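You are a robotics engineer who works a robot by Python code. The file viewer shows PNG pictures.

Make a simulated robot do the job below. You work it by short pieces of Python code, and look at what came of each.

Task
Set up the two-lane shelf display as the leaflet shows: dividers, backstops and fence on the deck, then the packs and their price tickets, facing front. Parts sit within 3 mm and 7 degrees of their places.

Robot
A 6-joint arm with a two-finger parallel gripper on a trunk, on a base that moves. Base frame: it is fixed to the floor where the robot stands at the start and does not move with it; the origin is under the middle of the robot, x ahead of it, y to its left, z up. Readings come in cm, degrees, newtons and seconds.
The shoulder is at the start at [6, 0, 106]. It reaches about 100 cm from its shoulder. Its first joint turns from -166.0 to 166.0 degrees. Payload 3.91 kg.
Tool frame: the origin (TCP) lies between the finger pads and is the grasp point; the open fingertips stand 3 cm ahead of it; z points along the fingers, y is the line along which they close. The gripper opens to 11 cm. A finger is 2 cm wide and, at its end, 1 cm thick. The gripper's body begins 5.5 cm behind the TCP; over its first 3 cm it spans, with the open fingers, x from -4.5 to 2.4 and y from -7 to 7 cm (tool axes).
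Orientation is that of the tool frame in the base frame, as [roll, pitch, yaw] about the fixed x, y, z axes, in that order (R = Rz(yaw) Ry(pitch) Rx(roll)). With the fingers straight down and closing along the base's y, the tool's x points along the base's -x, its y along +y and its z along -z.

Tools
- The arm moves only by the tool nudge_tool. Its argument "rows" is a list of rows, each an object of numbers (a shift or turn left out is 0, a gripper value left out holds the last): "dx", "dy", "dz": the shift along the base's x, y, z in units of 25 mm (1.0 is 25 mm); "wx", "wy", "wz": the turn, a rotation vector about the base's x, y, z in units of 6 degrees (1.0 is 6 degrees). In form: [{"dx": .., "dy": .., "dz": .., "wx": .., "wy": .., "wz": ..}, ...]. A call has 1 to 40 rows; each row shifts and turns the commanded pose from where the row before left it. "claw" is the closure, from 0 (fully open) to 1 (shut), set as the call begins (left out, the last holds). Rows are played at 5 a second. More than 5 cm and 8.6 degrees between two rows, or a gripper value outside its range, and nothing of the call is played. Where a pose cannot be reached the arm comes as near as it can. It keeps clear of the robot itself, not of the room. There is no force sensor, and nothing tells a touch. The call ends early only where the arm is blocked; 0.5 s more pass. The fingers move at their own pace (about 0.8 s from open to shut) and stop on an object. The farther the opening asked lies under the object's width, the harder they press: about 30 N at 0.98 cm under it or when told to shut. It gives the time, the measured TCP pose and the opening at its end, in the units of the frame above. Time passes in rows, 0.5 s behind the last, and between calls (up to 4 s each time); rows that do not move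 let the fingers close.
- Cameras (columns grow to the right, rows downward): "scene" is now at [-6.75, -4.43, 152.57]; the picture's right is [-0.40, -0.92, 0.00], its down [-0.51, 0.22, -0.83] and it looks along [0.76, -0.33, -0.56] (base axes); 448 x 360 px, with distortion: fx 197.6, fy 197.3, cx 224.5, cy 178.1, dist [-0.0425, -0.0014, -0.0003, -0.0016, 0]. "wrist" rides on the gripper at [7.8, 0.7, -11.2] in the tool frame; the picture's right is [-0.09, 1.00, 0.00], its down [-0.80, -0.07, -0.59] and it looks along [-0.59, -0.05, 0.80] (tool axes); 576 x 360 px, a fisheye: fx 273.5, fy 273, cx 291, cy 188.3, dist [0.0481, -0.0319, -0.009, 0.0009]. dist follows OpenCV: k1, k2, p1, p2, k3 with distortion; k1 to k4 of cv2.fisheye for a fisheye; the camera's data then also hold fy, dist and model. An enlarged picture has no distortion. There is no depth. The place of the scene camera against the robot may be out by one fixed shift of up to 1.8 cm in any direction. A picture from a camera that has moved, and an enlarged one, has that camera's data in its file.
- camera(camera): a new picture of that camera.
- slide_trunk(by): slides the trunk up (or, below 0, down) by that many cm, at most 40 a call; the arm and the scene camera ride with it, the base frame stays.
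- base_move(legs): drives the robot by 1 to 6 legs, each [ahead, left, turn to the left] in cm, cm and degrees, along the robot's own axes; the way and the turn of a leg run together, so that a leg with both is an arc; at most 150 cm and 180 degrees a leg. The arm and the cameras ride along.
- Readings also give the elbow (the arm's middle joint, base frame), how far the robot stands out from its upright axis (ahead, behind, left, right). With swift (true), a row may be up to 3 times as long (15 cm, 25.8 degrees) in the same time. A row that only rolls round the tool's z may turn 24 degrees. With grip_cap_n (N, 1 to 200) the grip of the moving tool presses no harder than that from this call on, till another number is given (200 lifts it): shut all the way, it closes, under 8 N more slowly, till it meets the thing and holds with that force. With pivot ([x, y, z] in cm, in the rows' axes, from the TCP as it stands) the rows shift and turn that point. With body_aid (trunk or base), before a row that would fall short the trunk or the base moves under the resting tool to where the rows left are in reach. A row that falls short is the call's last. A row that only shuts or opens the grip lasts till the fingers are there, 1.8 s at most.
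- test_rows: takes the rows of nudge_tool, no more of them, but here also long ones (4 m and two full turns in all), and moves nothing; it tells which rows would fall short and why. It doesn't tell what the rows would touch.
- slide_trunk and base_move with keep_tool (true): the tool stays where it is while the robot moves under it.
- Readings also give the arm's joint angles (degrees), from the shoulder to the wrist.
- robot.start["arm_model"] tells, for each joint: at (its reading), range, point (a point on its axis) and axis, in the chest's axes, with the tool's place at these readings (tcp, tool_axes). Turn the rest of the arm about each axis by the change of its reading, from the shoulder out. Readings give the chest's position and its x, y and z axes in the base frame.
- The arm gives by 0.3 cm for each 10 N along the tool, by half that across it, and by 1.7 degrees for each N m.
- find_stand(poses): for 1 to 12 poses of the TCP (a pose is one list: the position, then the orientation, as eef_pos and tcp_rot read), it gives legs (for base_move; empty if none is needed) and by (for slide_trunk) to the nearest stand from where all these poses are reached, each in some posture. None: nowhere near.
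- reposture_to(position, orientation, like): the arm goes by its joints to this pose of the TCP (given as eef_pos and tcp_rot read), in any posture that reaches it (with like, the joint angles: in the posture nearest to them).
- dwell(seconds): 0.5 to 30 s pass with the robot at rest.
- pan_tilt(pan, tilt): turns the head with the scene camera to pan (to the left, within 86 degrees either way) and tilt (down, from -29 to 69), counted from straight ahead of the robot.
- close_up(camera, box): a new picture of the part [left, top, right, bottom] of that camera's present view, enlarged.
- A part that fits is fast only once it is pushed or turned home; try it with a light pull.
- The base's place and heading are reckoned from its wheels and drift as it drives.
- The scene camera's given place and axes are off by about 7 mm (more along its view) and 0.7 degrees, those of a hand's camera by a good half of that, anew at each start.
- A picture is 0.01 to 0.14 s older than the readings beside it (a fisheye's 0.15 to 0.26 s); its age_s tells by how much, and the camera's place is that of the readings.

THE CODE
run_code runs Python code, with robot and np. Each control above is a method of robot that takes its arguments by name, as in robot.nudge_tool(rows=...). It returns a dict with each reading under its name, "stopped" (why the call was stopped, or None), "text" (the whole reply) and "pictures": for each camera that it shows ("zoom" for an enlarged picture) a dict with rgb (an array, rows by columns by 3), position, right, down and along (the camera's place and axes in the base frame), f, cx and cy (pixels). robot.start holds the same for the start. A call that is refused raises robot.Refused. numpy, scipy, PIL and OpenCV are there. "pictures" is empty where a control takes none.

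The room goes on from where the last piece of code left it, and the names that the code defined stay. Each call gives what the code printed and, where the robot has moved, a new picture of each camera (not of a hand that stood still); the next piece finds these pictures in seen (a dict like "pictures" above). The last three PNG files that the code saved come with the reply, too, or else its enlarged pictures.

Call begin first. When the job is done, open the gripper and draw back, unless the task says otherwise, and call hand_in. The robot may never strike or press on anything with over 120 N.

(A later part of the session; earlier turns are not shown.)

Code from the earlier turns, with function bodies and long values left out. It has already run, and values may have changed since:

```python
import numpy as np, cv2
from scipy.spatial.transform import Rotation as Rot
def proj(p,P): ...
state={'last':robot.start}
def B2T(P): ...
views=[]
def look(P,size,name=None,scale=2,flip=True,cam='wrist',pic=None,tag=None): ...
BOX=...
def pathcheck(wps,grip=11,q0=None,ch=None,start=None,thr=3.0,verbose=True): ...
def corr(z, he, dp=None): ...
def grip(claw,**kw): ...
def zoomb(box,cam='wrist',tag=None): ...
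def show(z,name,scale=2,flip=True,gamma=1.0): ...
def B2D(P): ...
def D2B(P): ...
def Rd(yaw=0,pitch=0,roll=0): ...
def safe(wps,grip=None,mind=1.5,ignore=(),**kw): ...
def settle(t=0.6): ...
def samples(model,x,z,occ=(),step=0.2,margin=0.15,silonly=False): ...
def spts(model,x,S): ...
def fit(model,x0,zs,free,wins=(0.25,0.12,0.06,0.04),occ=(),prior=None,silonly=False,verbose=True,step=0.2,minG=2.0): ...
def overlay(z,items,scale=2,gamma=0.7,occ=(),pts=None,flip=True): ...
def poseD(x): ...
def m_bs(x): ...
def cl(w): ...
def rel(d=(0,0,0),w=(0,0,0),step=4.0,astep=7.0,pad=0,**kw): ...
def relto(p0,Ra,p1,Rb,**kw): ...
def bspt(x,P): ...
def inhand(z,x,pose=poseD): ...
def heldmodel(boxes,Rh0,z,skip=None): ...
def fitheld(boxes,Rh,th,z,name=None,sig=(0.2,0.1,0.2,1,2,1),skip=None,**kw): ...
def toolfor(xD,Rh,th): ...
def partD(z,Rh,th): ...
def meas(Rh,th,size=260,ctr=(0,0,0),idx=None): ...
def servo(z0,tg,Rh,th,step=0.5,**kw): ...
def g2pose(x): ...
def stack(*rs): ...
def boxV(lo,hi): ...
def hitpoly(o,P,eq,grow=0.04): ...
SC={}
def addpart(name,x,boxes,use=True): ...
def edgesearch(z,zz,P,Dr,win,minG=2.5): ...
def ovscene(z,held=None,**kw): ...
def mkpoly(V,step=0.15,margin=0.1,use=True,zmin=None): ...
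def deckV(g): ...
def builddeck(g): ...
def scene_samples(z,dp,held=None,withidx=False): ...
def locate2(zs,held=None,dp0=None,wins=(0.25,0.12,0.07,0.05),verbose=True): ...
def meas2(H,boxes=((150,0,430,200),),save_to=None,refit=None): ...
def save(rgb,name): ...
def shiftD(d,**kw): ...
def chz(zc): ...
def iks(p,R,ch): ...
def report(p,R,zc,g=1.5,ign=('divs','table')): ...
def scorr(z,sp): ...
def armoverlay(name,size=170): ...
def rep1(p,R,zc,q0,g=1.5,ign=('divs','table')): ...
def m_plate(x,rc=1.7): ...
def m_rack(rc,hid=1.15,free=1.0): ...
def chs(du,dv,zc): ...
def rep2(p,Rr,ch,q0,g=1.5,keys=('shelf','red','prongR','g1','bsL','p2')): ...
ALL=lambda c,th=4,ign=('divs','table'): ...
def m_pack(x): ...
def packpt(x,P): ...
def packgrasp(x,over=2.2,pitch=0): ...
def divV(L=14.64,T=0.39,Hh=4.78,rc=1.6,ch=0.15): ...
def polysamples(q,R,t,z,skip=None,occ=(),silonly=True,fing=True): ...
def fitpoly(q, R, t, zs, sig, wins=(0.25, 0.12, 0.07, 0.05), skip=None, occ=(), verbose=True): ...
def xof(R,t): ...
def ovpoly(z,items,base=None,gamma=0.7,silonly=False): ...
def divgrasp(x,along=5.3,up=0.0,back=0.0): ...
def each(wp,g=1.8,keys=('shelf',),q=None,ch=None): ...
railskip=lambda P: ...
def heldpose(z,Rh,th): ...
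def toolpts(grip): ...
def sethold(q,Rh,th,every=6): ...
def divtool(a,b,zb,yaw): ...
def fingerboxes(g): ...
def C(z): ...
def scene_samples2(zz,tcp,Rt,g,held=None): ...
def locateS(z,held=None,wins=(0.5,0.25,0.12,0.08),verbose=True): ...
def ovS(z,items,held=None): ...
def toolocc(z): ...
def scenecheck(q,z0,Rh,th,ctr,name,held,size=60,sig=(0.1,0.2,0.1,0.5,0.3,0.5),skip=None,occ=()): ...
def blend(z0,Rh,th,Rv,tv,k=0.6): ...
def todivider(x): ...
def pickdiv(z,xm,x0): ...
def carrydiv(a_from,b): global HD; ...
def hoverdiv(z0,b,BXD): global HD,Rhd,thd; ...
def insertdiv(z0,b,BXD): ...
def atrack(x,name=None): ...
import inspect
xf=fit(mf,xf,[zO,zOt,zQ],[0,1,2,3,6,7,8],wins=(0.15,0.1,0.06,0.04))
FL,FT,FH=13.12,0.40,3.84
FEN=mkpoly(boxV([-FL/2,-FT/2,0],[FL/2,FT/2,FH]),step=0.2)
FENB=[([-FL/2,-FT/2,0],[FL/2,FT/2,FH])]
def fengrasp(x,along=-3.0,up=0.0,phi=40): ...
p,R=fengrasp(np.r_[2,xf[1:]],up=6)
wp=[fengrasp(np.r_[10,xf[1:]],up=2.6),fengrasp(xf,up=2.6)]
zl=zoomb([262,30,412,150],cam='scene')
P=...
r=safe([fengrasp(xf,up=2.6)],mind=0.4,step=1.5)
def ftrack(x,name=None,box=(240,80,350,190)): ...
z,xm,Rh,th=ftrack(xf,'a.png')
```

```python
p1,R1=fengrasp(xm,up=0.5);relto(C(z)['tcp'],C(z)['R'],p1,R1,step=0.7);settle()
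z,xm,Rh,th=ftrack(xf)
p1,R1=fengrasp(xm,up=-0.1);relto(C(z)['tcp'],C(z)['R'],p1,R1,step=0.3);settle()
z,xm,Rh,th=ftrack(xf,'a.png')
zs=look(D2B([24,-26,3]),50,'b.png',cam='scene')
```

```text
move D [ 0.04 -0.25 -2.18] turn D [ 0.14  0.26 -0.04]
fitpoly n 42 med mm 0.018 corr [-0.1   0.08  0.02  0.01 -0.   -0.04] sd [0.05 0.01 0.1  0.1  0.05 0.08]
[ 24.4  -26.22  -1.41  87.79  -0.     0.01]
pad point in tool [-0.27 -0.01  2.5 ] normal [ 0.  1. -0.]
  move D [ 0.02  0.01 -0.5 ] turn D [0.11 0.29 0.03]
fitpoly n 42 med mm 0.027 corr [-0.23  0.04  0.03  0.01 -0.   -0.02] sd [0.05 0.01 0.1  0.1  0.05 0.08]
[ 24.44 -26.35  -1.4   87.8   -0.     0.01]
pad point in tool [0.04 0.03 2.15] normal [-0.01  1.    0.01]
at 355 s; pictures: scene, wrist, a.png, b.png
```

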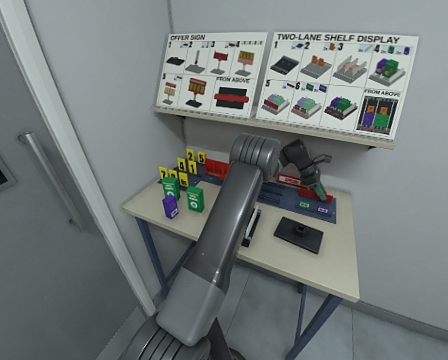

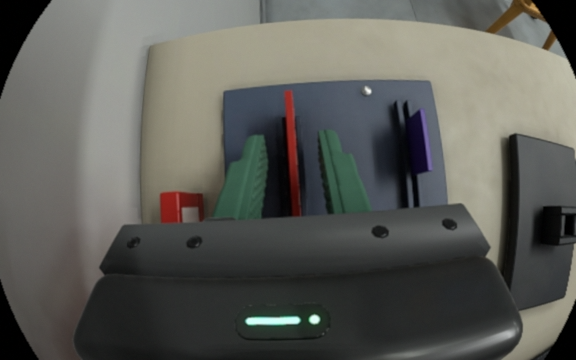

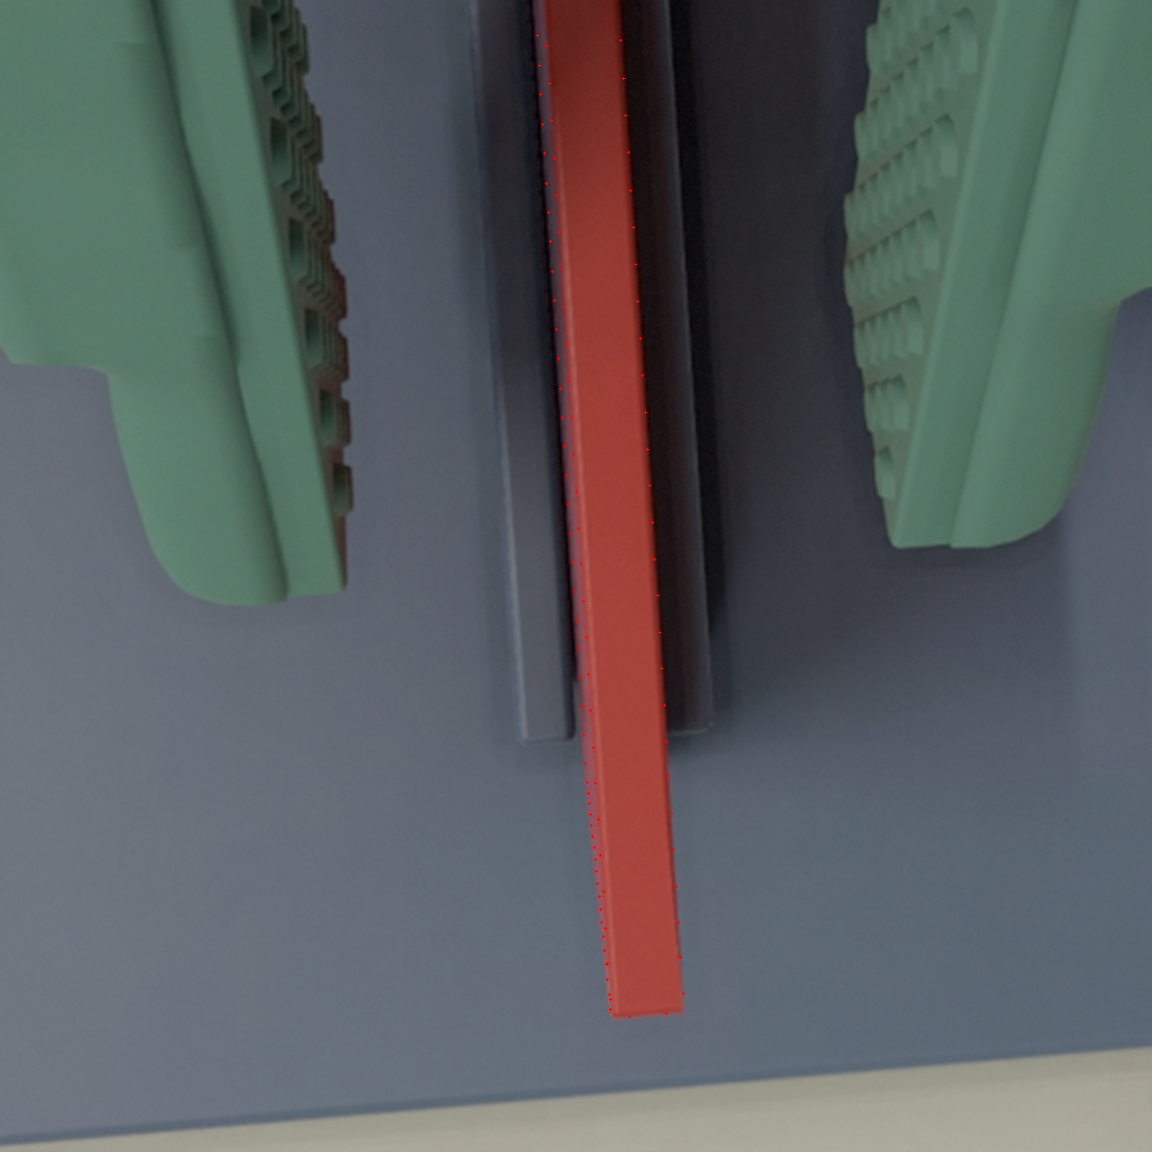

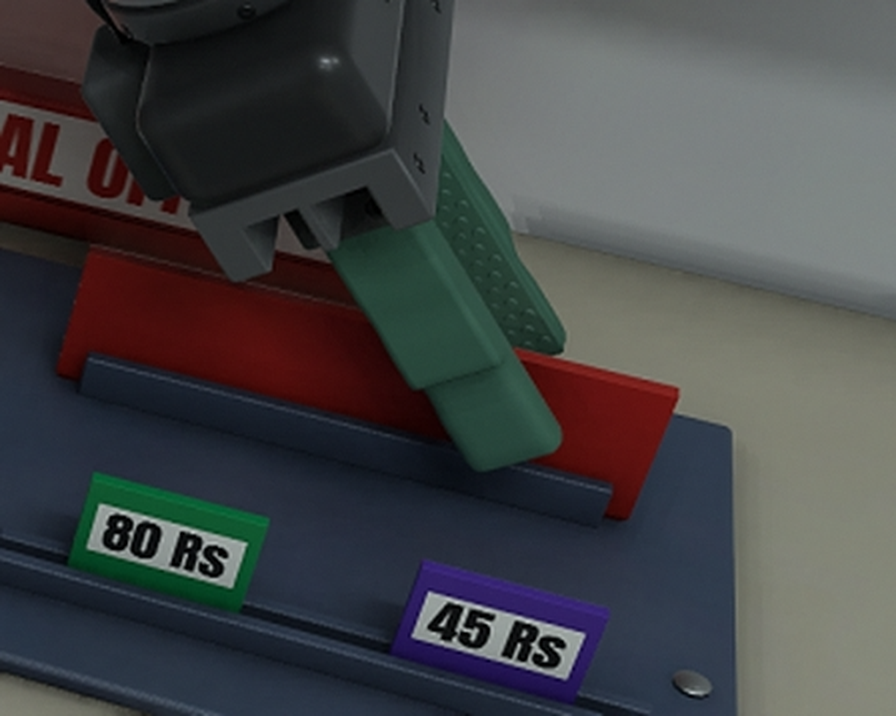

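```python
r=grip(cl(1.0));r=grip(1.0);print(r['grip_width'])
zg0=zoomb([240,80,350,190]);zg0['dp']=np.zeros(6)
shiftD([0,0,1.8],step=0.4);settle()
zg1=zoomb([240,80,350,190]);zg1['dp']=np.zeros(6)
print(B2D(C(zg1)['tcp'])-B2D(C(zg0)['tcp']))
# held pose: plate square to the pads
Rhf=Rh.copy();n=Rhf[:,1];Rhf=Rot.from_rotvec(np.cross(n,[0,1,0])).as_matrix()@Rhf
pp=Rh@[-3,0,FH-0.6]+th;pp[1]=0;thf=pp-Rhf@[-3,0,FH-0.6]
save(np.hstack([ovpoly(zg0,[(FEN,*heldpose(zg0,Rhf,thf))]),ovpoly(zg1,[(FEN,*heldpose(zg1,Rhf,thf))])]),'a.png')
zs=look(D2B([24,-26,3]),50,'b.png',cam='scene')
```

```text
0.3
  shift [0.  0.  1.8]
[-0.08 -0.27  1.65]
at 360 s; pictures: scene, wrist, a.png, b.png
```

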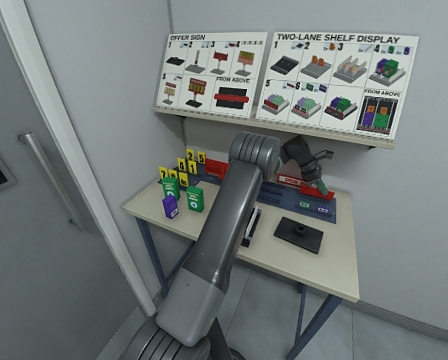

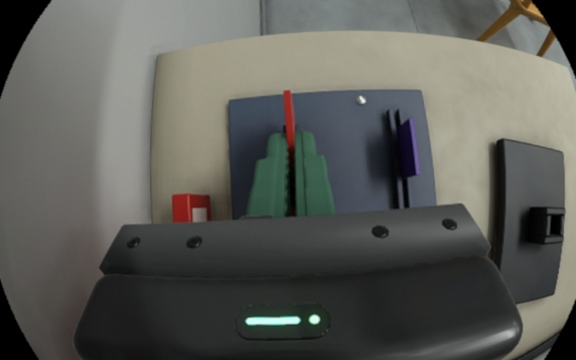

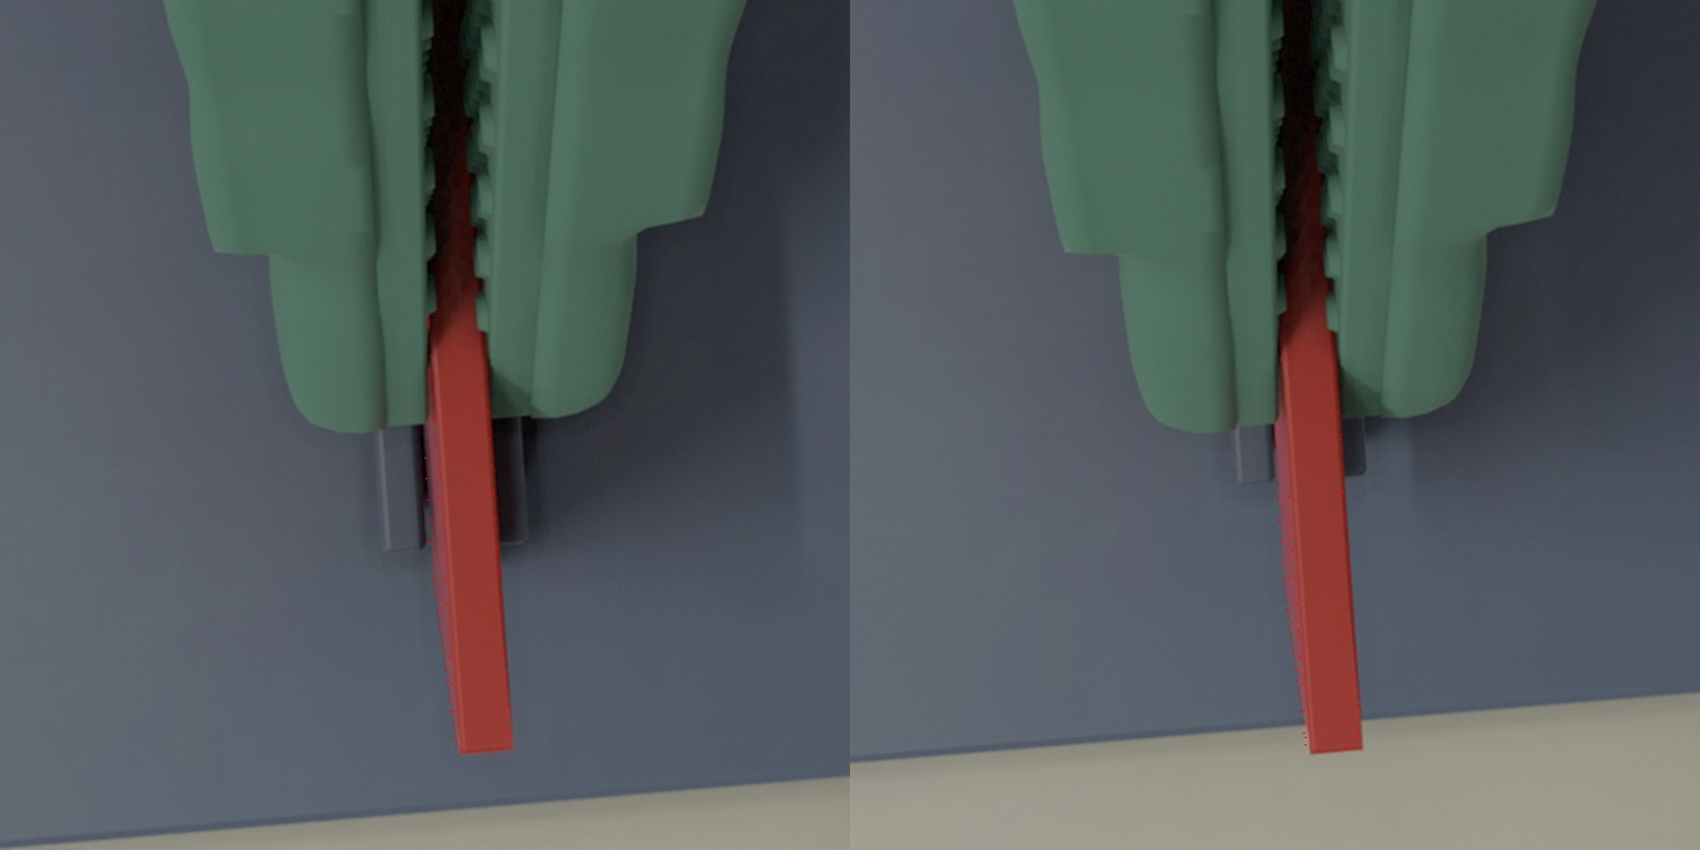

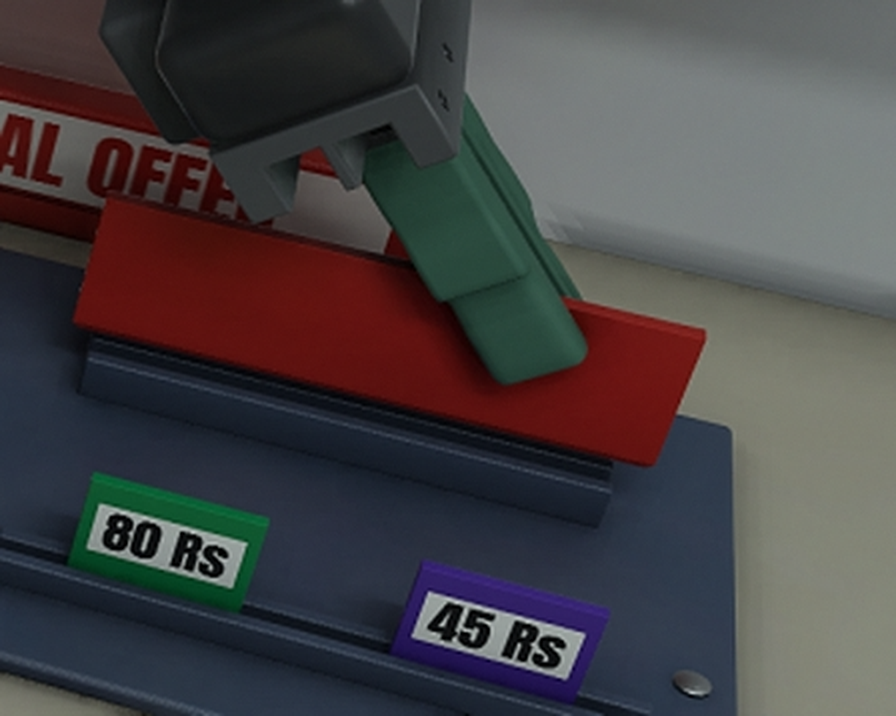

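```python
sethold(FEN,Rhf,thf,every=4);HF=(FENB,Rhf,thf)
BOX.pop('fence',None)
P=np.array([B2T(D2B([a,b,z])) for a in (16.1,16.9) for b in (-31.3,-20.3) for z in (-2,1.85)]);BOX['tickets']=(P.min(0).tolist(),P.max(0).tolist())
ft=lambda a,b,zb,yaw,roll=0: toolfor([a,b,zb,yaw,0,roll],Rhf,thf)
print(partD(zg1,Rhf,thf))
wp=[ft(22.3,-26.4,0.6,87.8,0),ft(21.8,-26.4,0.9,87.8,-20),ft(20.5,-26.4,2.9,87.8,-22),ft(12,-26,3.2,87.8,-20),ft(2,-24,4.5,88,0),ft(-10,-16,5.5,90,0),ft(-10.5,0,5.5,90,0)]
pathcheck(wp,grip=0.3)
```

```text
[ 24.42 -26.4    0.26  87.86   0.04   0.65]
q end [ 15.88  18.49   0.   110.4  -34.54  76.84 -43.33] {'shelf': (1.2, 'L5'), 'table': (2.5, 'T[-9.0, 0.2, -1.2]'), 'tickets': (1.1, 'T[-0.9, 0.2, 5.6]'), 'socket': (2.3, 'T[-7.1, 0.2, 0.4]')}
at 360 s; pictures: none, as the robot has not moved
```

```python
r=safe(wp[:4],mind=1.0,step=1.5,astep=4)
r=safe(wp[4:5],mind=1.0,step=3)
r=robot.slide_trunk(by=106-state['last']['chest position'][2],keep_tool=True);state['last']=r;print(r['chest position'])
r=safe(wp[5:],mind=1.0,step=3)
r=safe([ft(-8.6,0,1.6,90)],mind=0.5,step=1.5);settle()
```

```text
q end [ 56.4   37.7    0.    90.59 -59.72  44.07 -48.09] {'shelf': (1.2, 'L5'), 'table': (2.5, 'T[-9.0, 0.2, -1.2]'), 'tickets': (1.1, 'T[-0.9, 0.2, 5.6]')}
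t 360.3 pos [55.77, -60.18, 95.47] rot [-179.5, -39.9, -138.9] grip 0.3 J [53.3, 58.5, 0.0, 51.2, -42.3, 71.7, -80.1] stopped None
t 361.7 pos [54.82, -58.82, 95.47] rot [-154.7, -37.0, -154.7] grip 0.3 J [54.7, 50.3, 0.0, 70.6, -53.7, 49.6, -55.4] stopped None
t 362.4 pos [53.25, -57.56, 97.47] rot [-152.4, -36.7, -156.1] grip 0.3 J [55.3, 46.5, 0.0, 74.9, -55.2, 47.6, -53.4] stopped None
t 364.1 pos [48.15, -51.31, 98.05] rot [-154.7, -36.9, -154.6] grip 0.3 J [56.5, 37.6, 0.0, 90.3, -59.3, 44.1, -48.7] stopped None
q end [ 53.59  32.16   0.    93.81 -47.39  60.23 -68.16] {'socket': (2.3, 'T[-7.1, 0.2, 0.4]')}
t 365.1 pos [43.74, -43.83, 99.37] rot [-179.7, -39.8, -138.4] grip 0.3 J [53.9, 31.9, 0.0, 94.3, -47.7, 59.6, -68.1] stopped None
[22.94, 5.72, 105.42]
q end [ 16.39  27.85   0.   115.96 -37.88  64.59 -34.36] {'socket': (2.3, 'T[-2.2, 0.2, 4.5]')}
t 369.0 pos [41.19, -29.62, 100.4] rot [-179.8, -39.6, -137.1] grip 0.3 J [44.3, 25.9, 0.0, 121.2, -55.3, 50.9, -44.0] stopped None
t 371.2 pos [52.58, -18.57, 100.53] rot [179.8, -40.0, -136.2] grip 0.3 J [16.9, 27.8, 0.0, 115.8, -38.1, 64.7, -34.9] stopped None
q end [ 18.21  34.66   0.   114.83 -40.84  59.55 -31.21] {'deck': (1.4, 'T[-9.0, 0.2, -1.2]'), 'dL': (1.0, 'T[-8.5, -0.2, -0.8]'), 'dM': (1.0, 'T[-4.8, -0.2, 2.3]'), 'dR': (1.0, 'T[0.2, -0.2, 6.5]')}
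t 372.4 pos [53.98, -19.72, 96.52] rot [-179.9, -39.9, -136.4] grip 0.3 J [18.3, 34.7, 0.0, 115.0, -41.1, 59.4, -31.0] stopped None
at 373 s; pictures: scene, wrist
```

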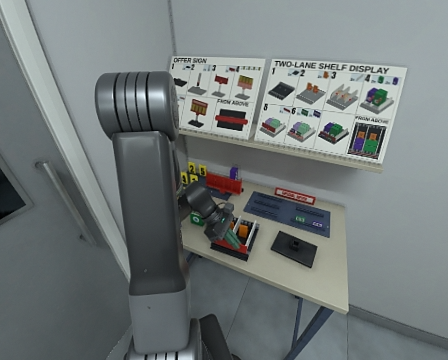

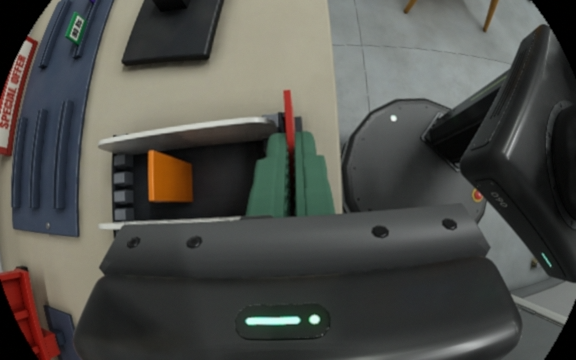

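```python
print({k:(v['use']) for k,v in SC.items() if not k.startswith('t')})
BXF=((250,80,330,160),(95,95,265,235))
z0,x=meas2(HF,BXF,save_to='a.png')
zs,Rv,tv=scenecheck(FEN,z0,Rhf,thf,[-6,0,1.5],'b.png',HF,size=55,sig=(0.2,0.05,0.2,0.3,1.0,0.3))
show(z0,'c.png',gamma=0.6)
```

```text
{'pegL': False, 'pegR': False, 'plate': True, 'wallF': False, 'wallB': False, 'bsR_0': False, 'bsR_1': False, 'bsL_0': False, 'bsL_1': False, 'divL': False, 'divM': False, 'divR': False}
locate2 n 90 med mm 0.154 dp [ 0.04 -0.01 -0.22] [0.06 0.05 0.07]
  part at [-8.44  0.09  1.33 90.09  0.08  0.1 ]
locateS n 137 med mm 0.108 [ 0.09 -0.71 -0.92] [-0.14  0.47 -0.64]
fitpoly n 80 med mm 0.061 corr [ 0.08 -0.01  0.13  0.12 -0.09  0.38] sd [0.02 0.05 0.07 0.18 0.29 0.2 ]
  scene says [-8.44  0.17  1.46 90.47 -0.01  0.22]
at 373 s; pictures: scene, wrist, a.png, b.png, c.png
```

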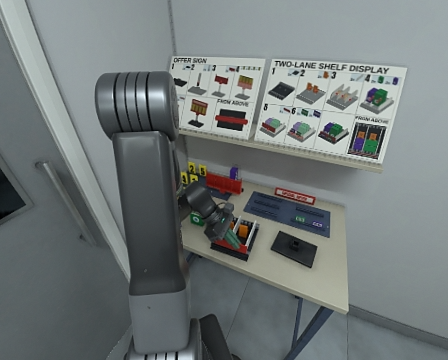

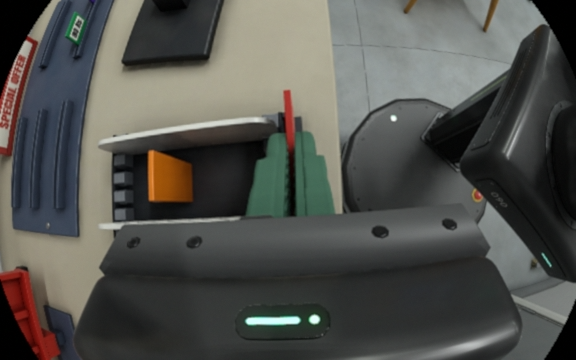

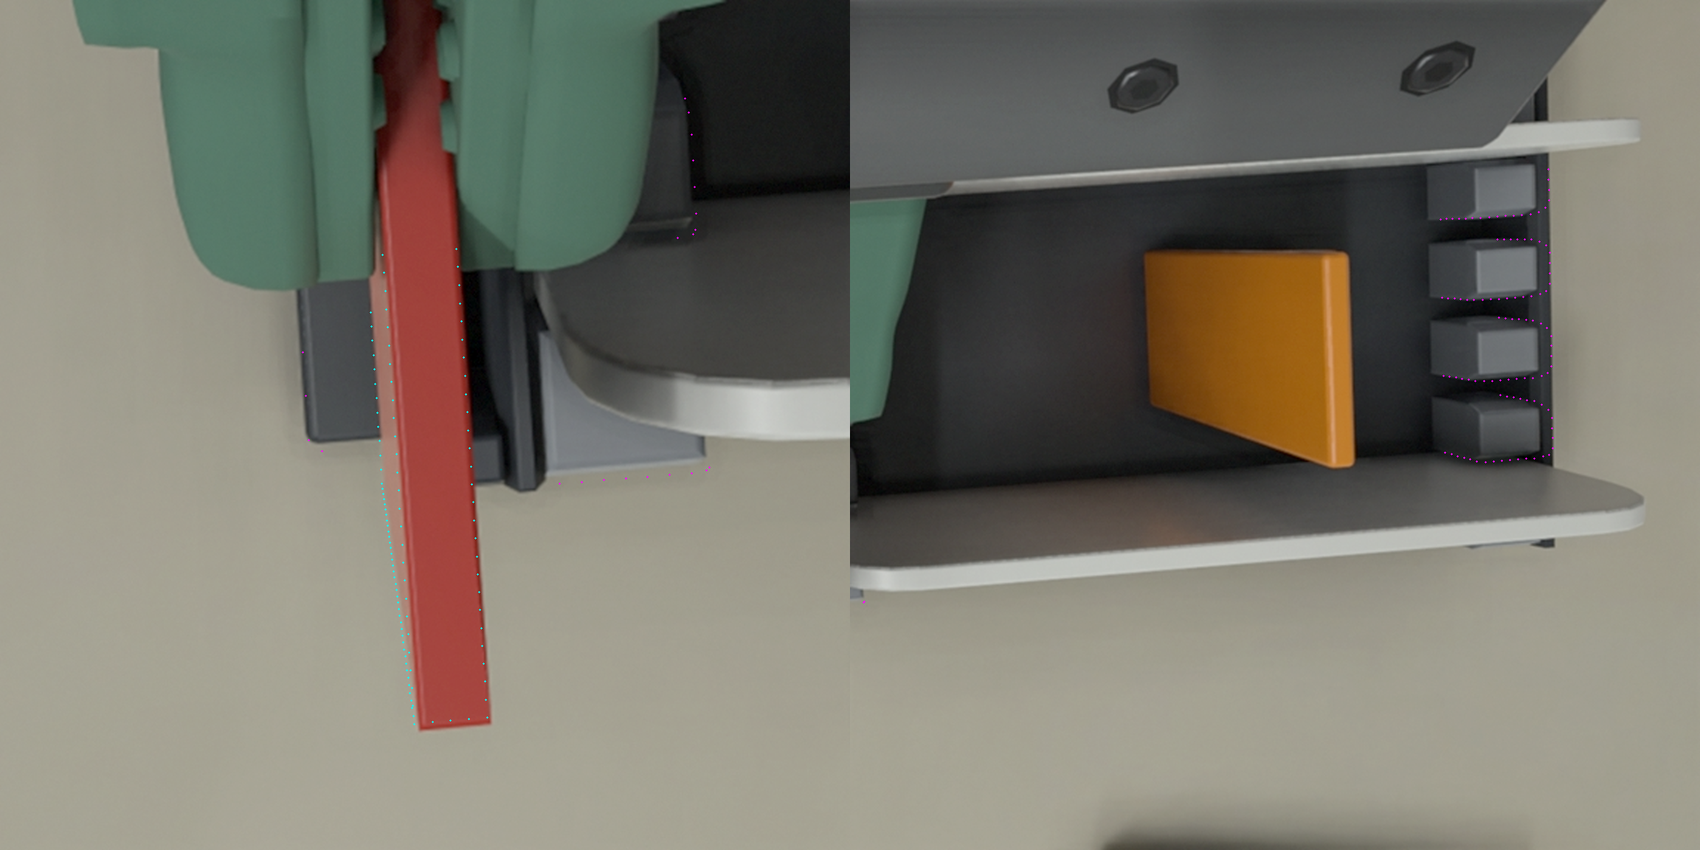

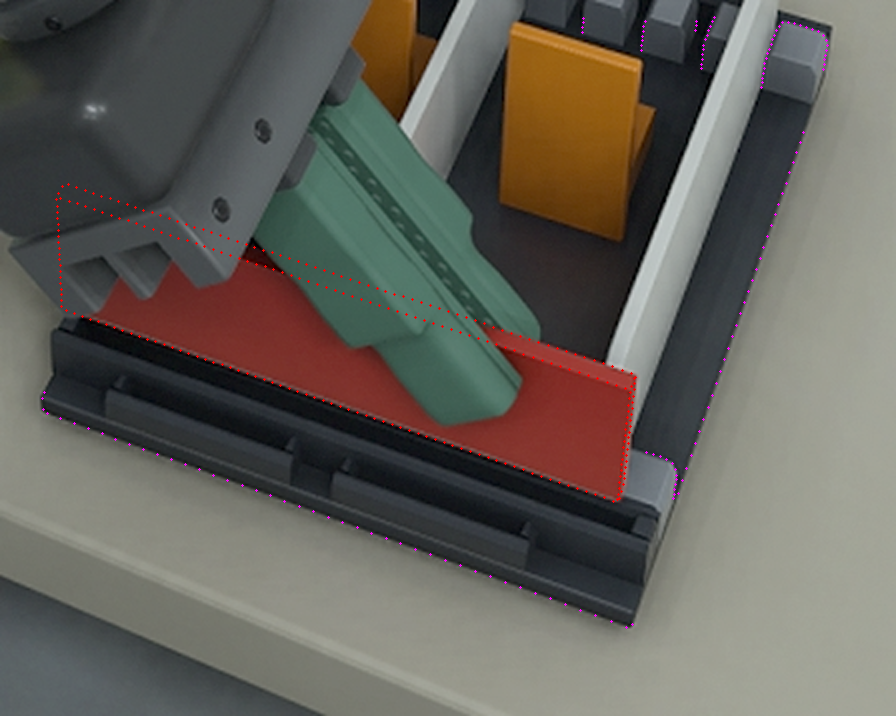

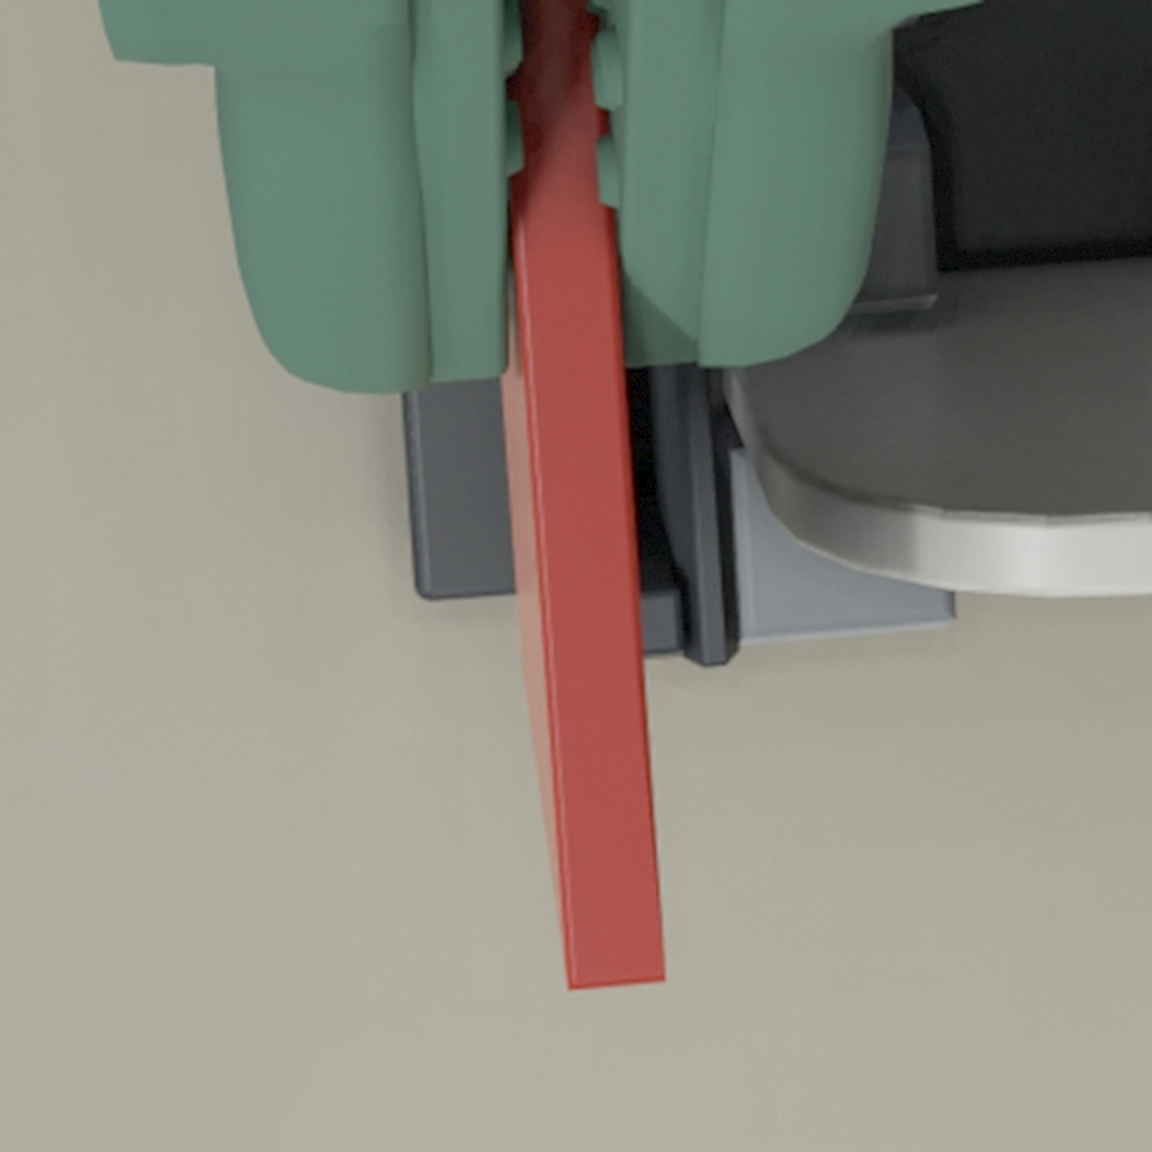

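```python
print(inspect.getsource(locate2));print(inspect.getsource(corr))
for k in ('divL','divM','divR','bsR_0','bsR_1','bsL_0','bsL_1'): print(k,SC[k]['V'].min(0),SC[k]['V'].max(0))
z1=views[-2] if views[-2]['cam']=='wrist' else None
zz=[v for v in views[-4:] if v['cam']=='wrist'][-2:]
for k in ('divM','divR','divL'): SC[k]['use']=True
locate2(zz,HF,wins=(0.3,0.2,0.12,0.07));print(partD(zz[0],Rhf,thf))
save(np.hstack([ovscene(z,HF) for z in zz]),'a.png')
```

```text
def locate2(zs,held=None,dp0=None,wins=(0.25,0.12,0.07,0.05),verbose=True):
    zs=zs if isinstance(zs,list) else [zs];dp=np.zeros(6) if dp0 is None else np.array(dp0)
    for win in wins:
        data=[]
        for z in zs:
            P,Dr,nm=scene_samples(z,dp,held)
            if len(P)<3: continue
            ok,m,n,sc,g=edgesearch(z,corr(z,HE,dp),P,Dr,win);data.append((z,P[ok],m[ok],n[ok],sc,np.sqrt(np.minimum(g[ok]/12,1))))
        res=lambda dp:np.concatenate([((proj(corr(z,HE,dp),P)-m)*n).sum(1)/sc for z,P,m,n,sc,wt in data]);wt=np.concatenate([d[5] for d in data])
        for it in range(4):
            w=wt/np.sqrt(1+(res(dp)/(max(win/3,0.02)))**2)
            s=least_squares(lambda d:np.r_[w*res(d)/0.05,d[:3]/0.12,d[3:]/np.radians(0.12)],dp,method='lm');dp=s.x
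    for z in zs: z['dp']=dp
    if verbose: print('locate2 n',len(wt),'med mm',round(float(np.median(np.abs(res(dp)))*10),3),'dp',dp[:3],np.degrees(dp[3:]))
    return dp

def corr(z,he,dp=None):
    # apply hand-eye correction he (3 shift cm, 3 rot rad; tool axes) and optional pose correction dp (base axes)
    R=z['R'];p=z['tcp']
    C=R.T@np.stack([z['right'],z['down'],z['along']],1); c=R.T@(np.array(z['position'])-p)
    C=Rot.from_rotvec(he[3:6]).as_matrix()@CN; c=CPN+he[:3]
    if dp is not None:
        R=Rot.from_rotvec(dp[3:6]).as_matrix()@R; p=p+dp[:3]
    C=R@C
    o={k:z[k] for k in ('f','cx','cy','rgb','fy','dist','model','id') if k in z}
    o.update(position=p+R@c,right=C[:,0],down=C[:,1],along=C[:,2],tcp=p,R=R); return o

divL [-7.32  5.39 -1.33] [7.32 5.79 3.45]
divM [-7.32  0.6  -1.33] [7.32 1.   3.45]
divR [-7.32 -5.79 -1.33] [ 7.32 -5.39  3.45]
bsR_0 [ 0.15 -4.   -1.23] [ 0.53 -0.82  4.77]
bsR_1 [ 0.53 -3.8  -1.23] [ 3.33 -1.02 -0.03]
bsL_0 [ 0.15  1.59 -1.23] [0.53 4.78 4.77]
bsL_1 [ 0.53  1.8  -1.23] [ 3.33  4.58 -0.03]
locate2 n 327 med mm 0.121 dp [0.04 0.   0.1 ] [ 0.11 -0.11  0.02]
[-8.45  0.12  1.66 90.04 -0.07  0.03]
at 373 s; pictures: a.png
```

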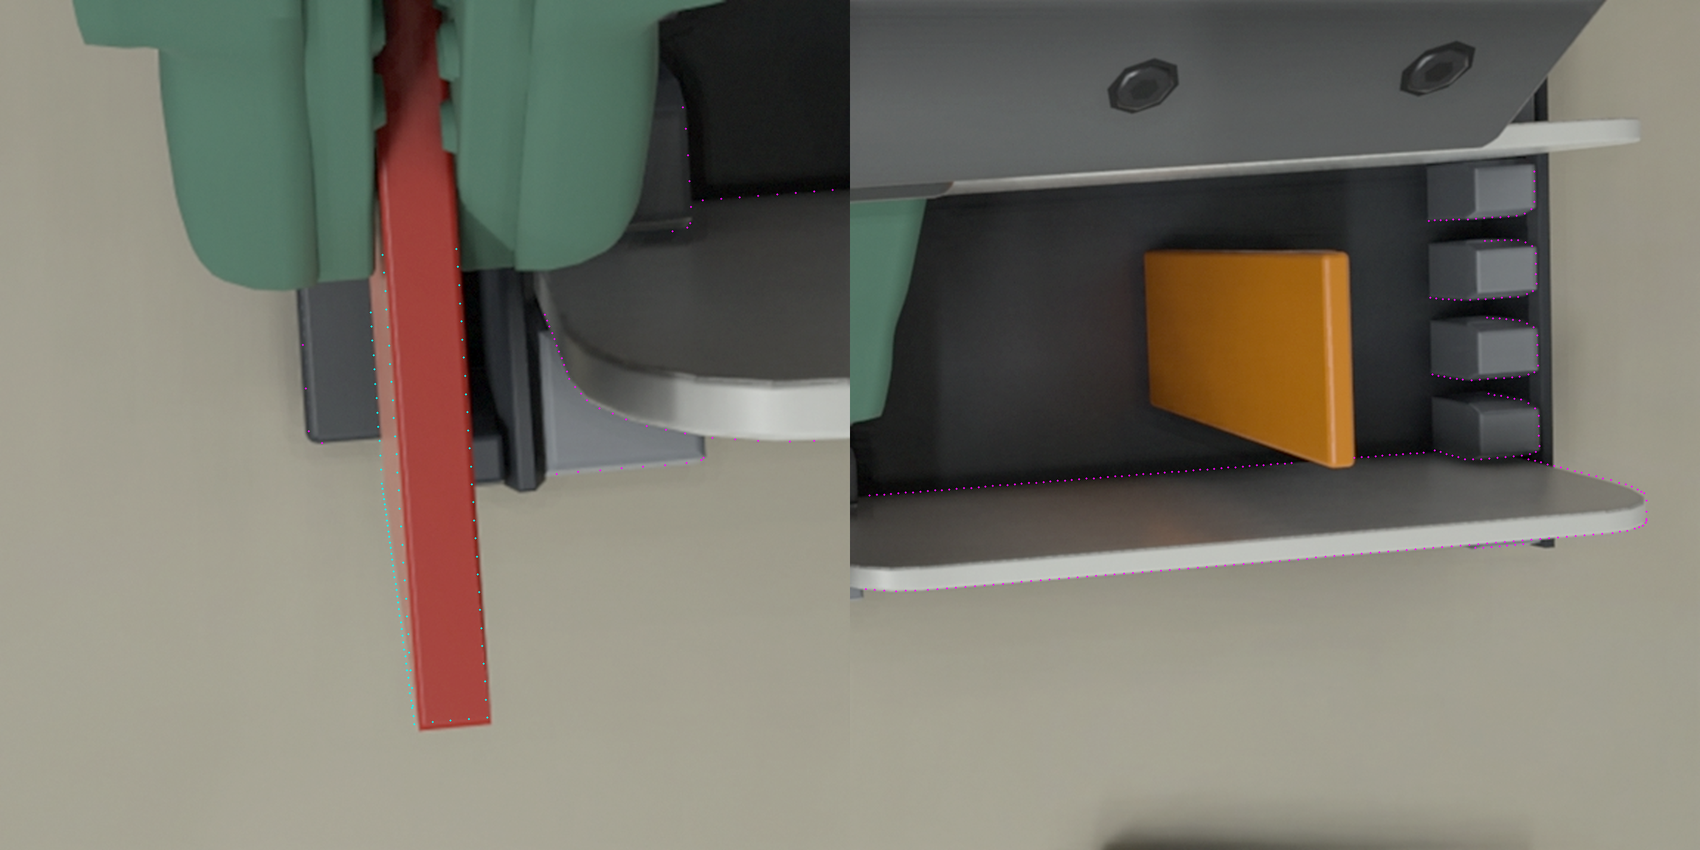

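```python
z0=zz[0]
zs,Rv,tv=scenecheck(FEN,z0,Rhf,thf,[-6,0,1.5],'b.png',HF,size=55,sig=(0.2,0.05,0.2,0.3,1.0,0.3))
Rv,tv=fitpoly(FEN,*heldpose(z0,Rhf,thf),[z0,zs],(0.1,0.05,0.1,0.3,0.7,0.3),wins=(0.12,0.08,0.05),occ=toolocc(zs));print(xof(Rv,tv))
Rhf,thf=blend(z0,Rhf,thf,Rv,tv,1.0);HF=(FENB,Rhf,thf)
servo(z0,[-7.925,0,0.45,90,0,0],Rhf,thf,step=0.4)
z0,x=meas2(HF,BXF,save_to='a.png')
zs,Rv,tv=scenecheck(FEN,z0,Rhf,thf,[-6,0,1.5],'b.png',HF,size=55,sig=(0.2,0.05,0.2,0.3,1.0,0.3))
```

```text
locateS n 315 med mm 0.077 [ 0.06 -0.74 -0.98] [-0.15  0.44 -0.62]
fitpoly n 84 med mm 0.053 corr [ 0.03  0.02 -0.16  0.1   0.08  0.44] sd [0.02 0.05 0.07 0.18 0.29 0.2 ]
  scene says [-8.47  0.15  1.5  90.48  0.01  0.13]
fitpoly n 114 med mm 0.04 corr [ 0.04  0.03 -0.15  0.13 -0.    0.46] sd [0.01 0.02 0.03 0.14 0.25 0.17]
[-8.47  0.15  1.51 90.51 -0.07  0.16]
  move D [ 0.52 -0.15 -1.06] turn D [-0.07 -0.16 -0.51]
locate2 n 307 med mm 0.122 dp [ 0.09  0.07 -0.02] [ 0.14 -0.09  0.01]
  part at [-7.94 -0.02  0.43 90.   -0.02  0.21]
locateS n 314 med mm 0.073 [ 0.07 -0.74 -0.98] [-0.15  0.45 -0.61]
fitpoly n 85 med mm 0.061 corr [-0.03 -0.01  0.03 -0.17 -0.38  0.2 ] sd [0.02 0.05 0.07 0.18 0.31 0.21]
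  scene says [-7.93 -0.05  0.46 90.2  -0.4   0.04]
at 375 s; pictures: scene, wrist, a.png, b.png
```

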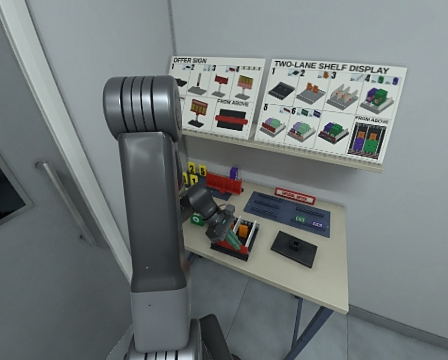

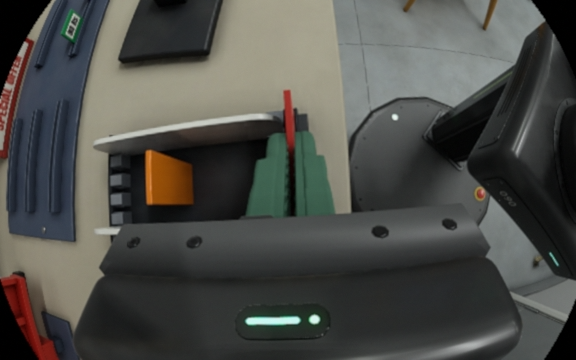

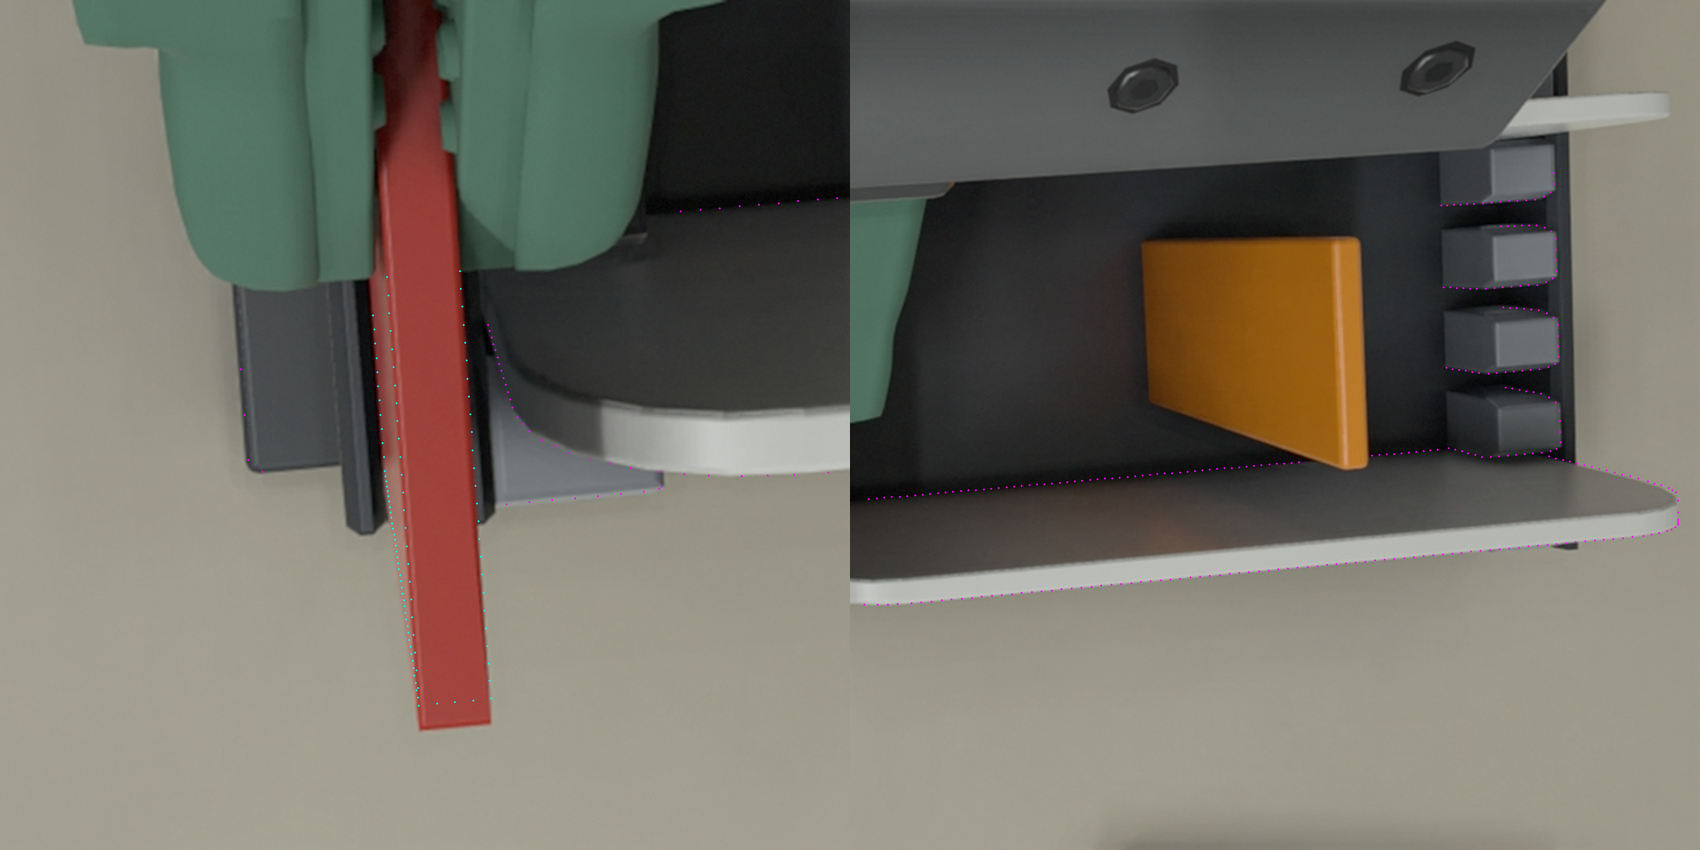

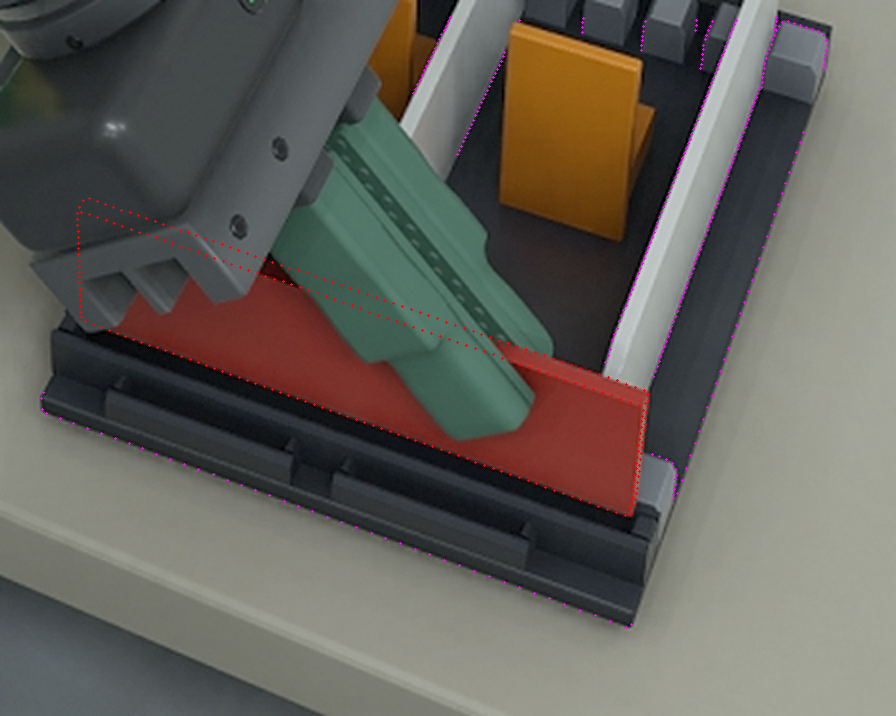

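```python
FEN2=mkpoly(boxV([-FL/2,-FT/2,0],[FL/2,FT/2,FH]),step=0.1,margin=0.05)
R0=Rot.from_rotvec(np.cross(Rhf[:,1],[0,1,0])).as_matrix()@Rhf;pp=Rhf@[-3,0,FH-0.6]+thf;print(pp);pp[1]=0;t0=pp-R0@[-3,0,FH-0.6]
Rv,tv=fitpoly(FEN2,*heldpose(z0,R0,t0),[z0,zs],(0.2,0.04,0.2,0.3,1.5,0.15),wins=(0.25,0.2,0.12,0.08),occ=toolocc(zs));print(xof(Rv,tv))
ze=look(D2B([-7.9,-6,1.5]),30,cam='scene');ze['sp']=zs['sp']
Pq=D2B(np.array([[a,b,0.05] for a in (-7.68,-8.16) for b in (-6.72,-7.08)]))
im=overlay(ze,[],pts=Pq,gamma=0.6)
P,_=polysamples(FEN2,Rv,tv,ze)
for u,v in proj(C(ze),P@Rv.T+tv): cv2.circle(im,(int(round((u+.5)*2-.5)),int(round((v+.5)*2-.5))),1,(0,255,255),-1)
save(im,'a.png');save(ovpoly(z0,[(FEN2,Rv,tv)]),'b.png');print(B2D(C(ze)['position']),B2D(C(z0)['position']))
```

```text
[-0.09 -0.01  2.24]
fitpoly n 229 med mm 0.067 corr [-0.07 -0.02 -0.02 -0.04  0.36  0.14] sd [0.01 0.01 0.02 0.11 0.17 0.11]
[-7.9  -0.09  0.41 89.68  0.34  0.04]
[-49.32 -14.88  61.03] [-8.51 -0.24 18.77]
at 375 s; pictures: a.png, b.png
```

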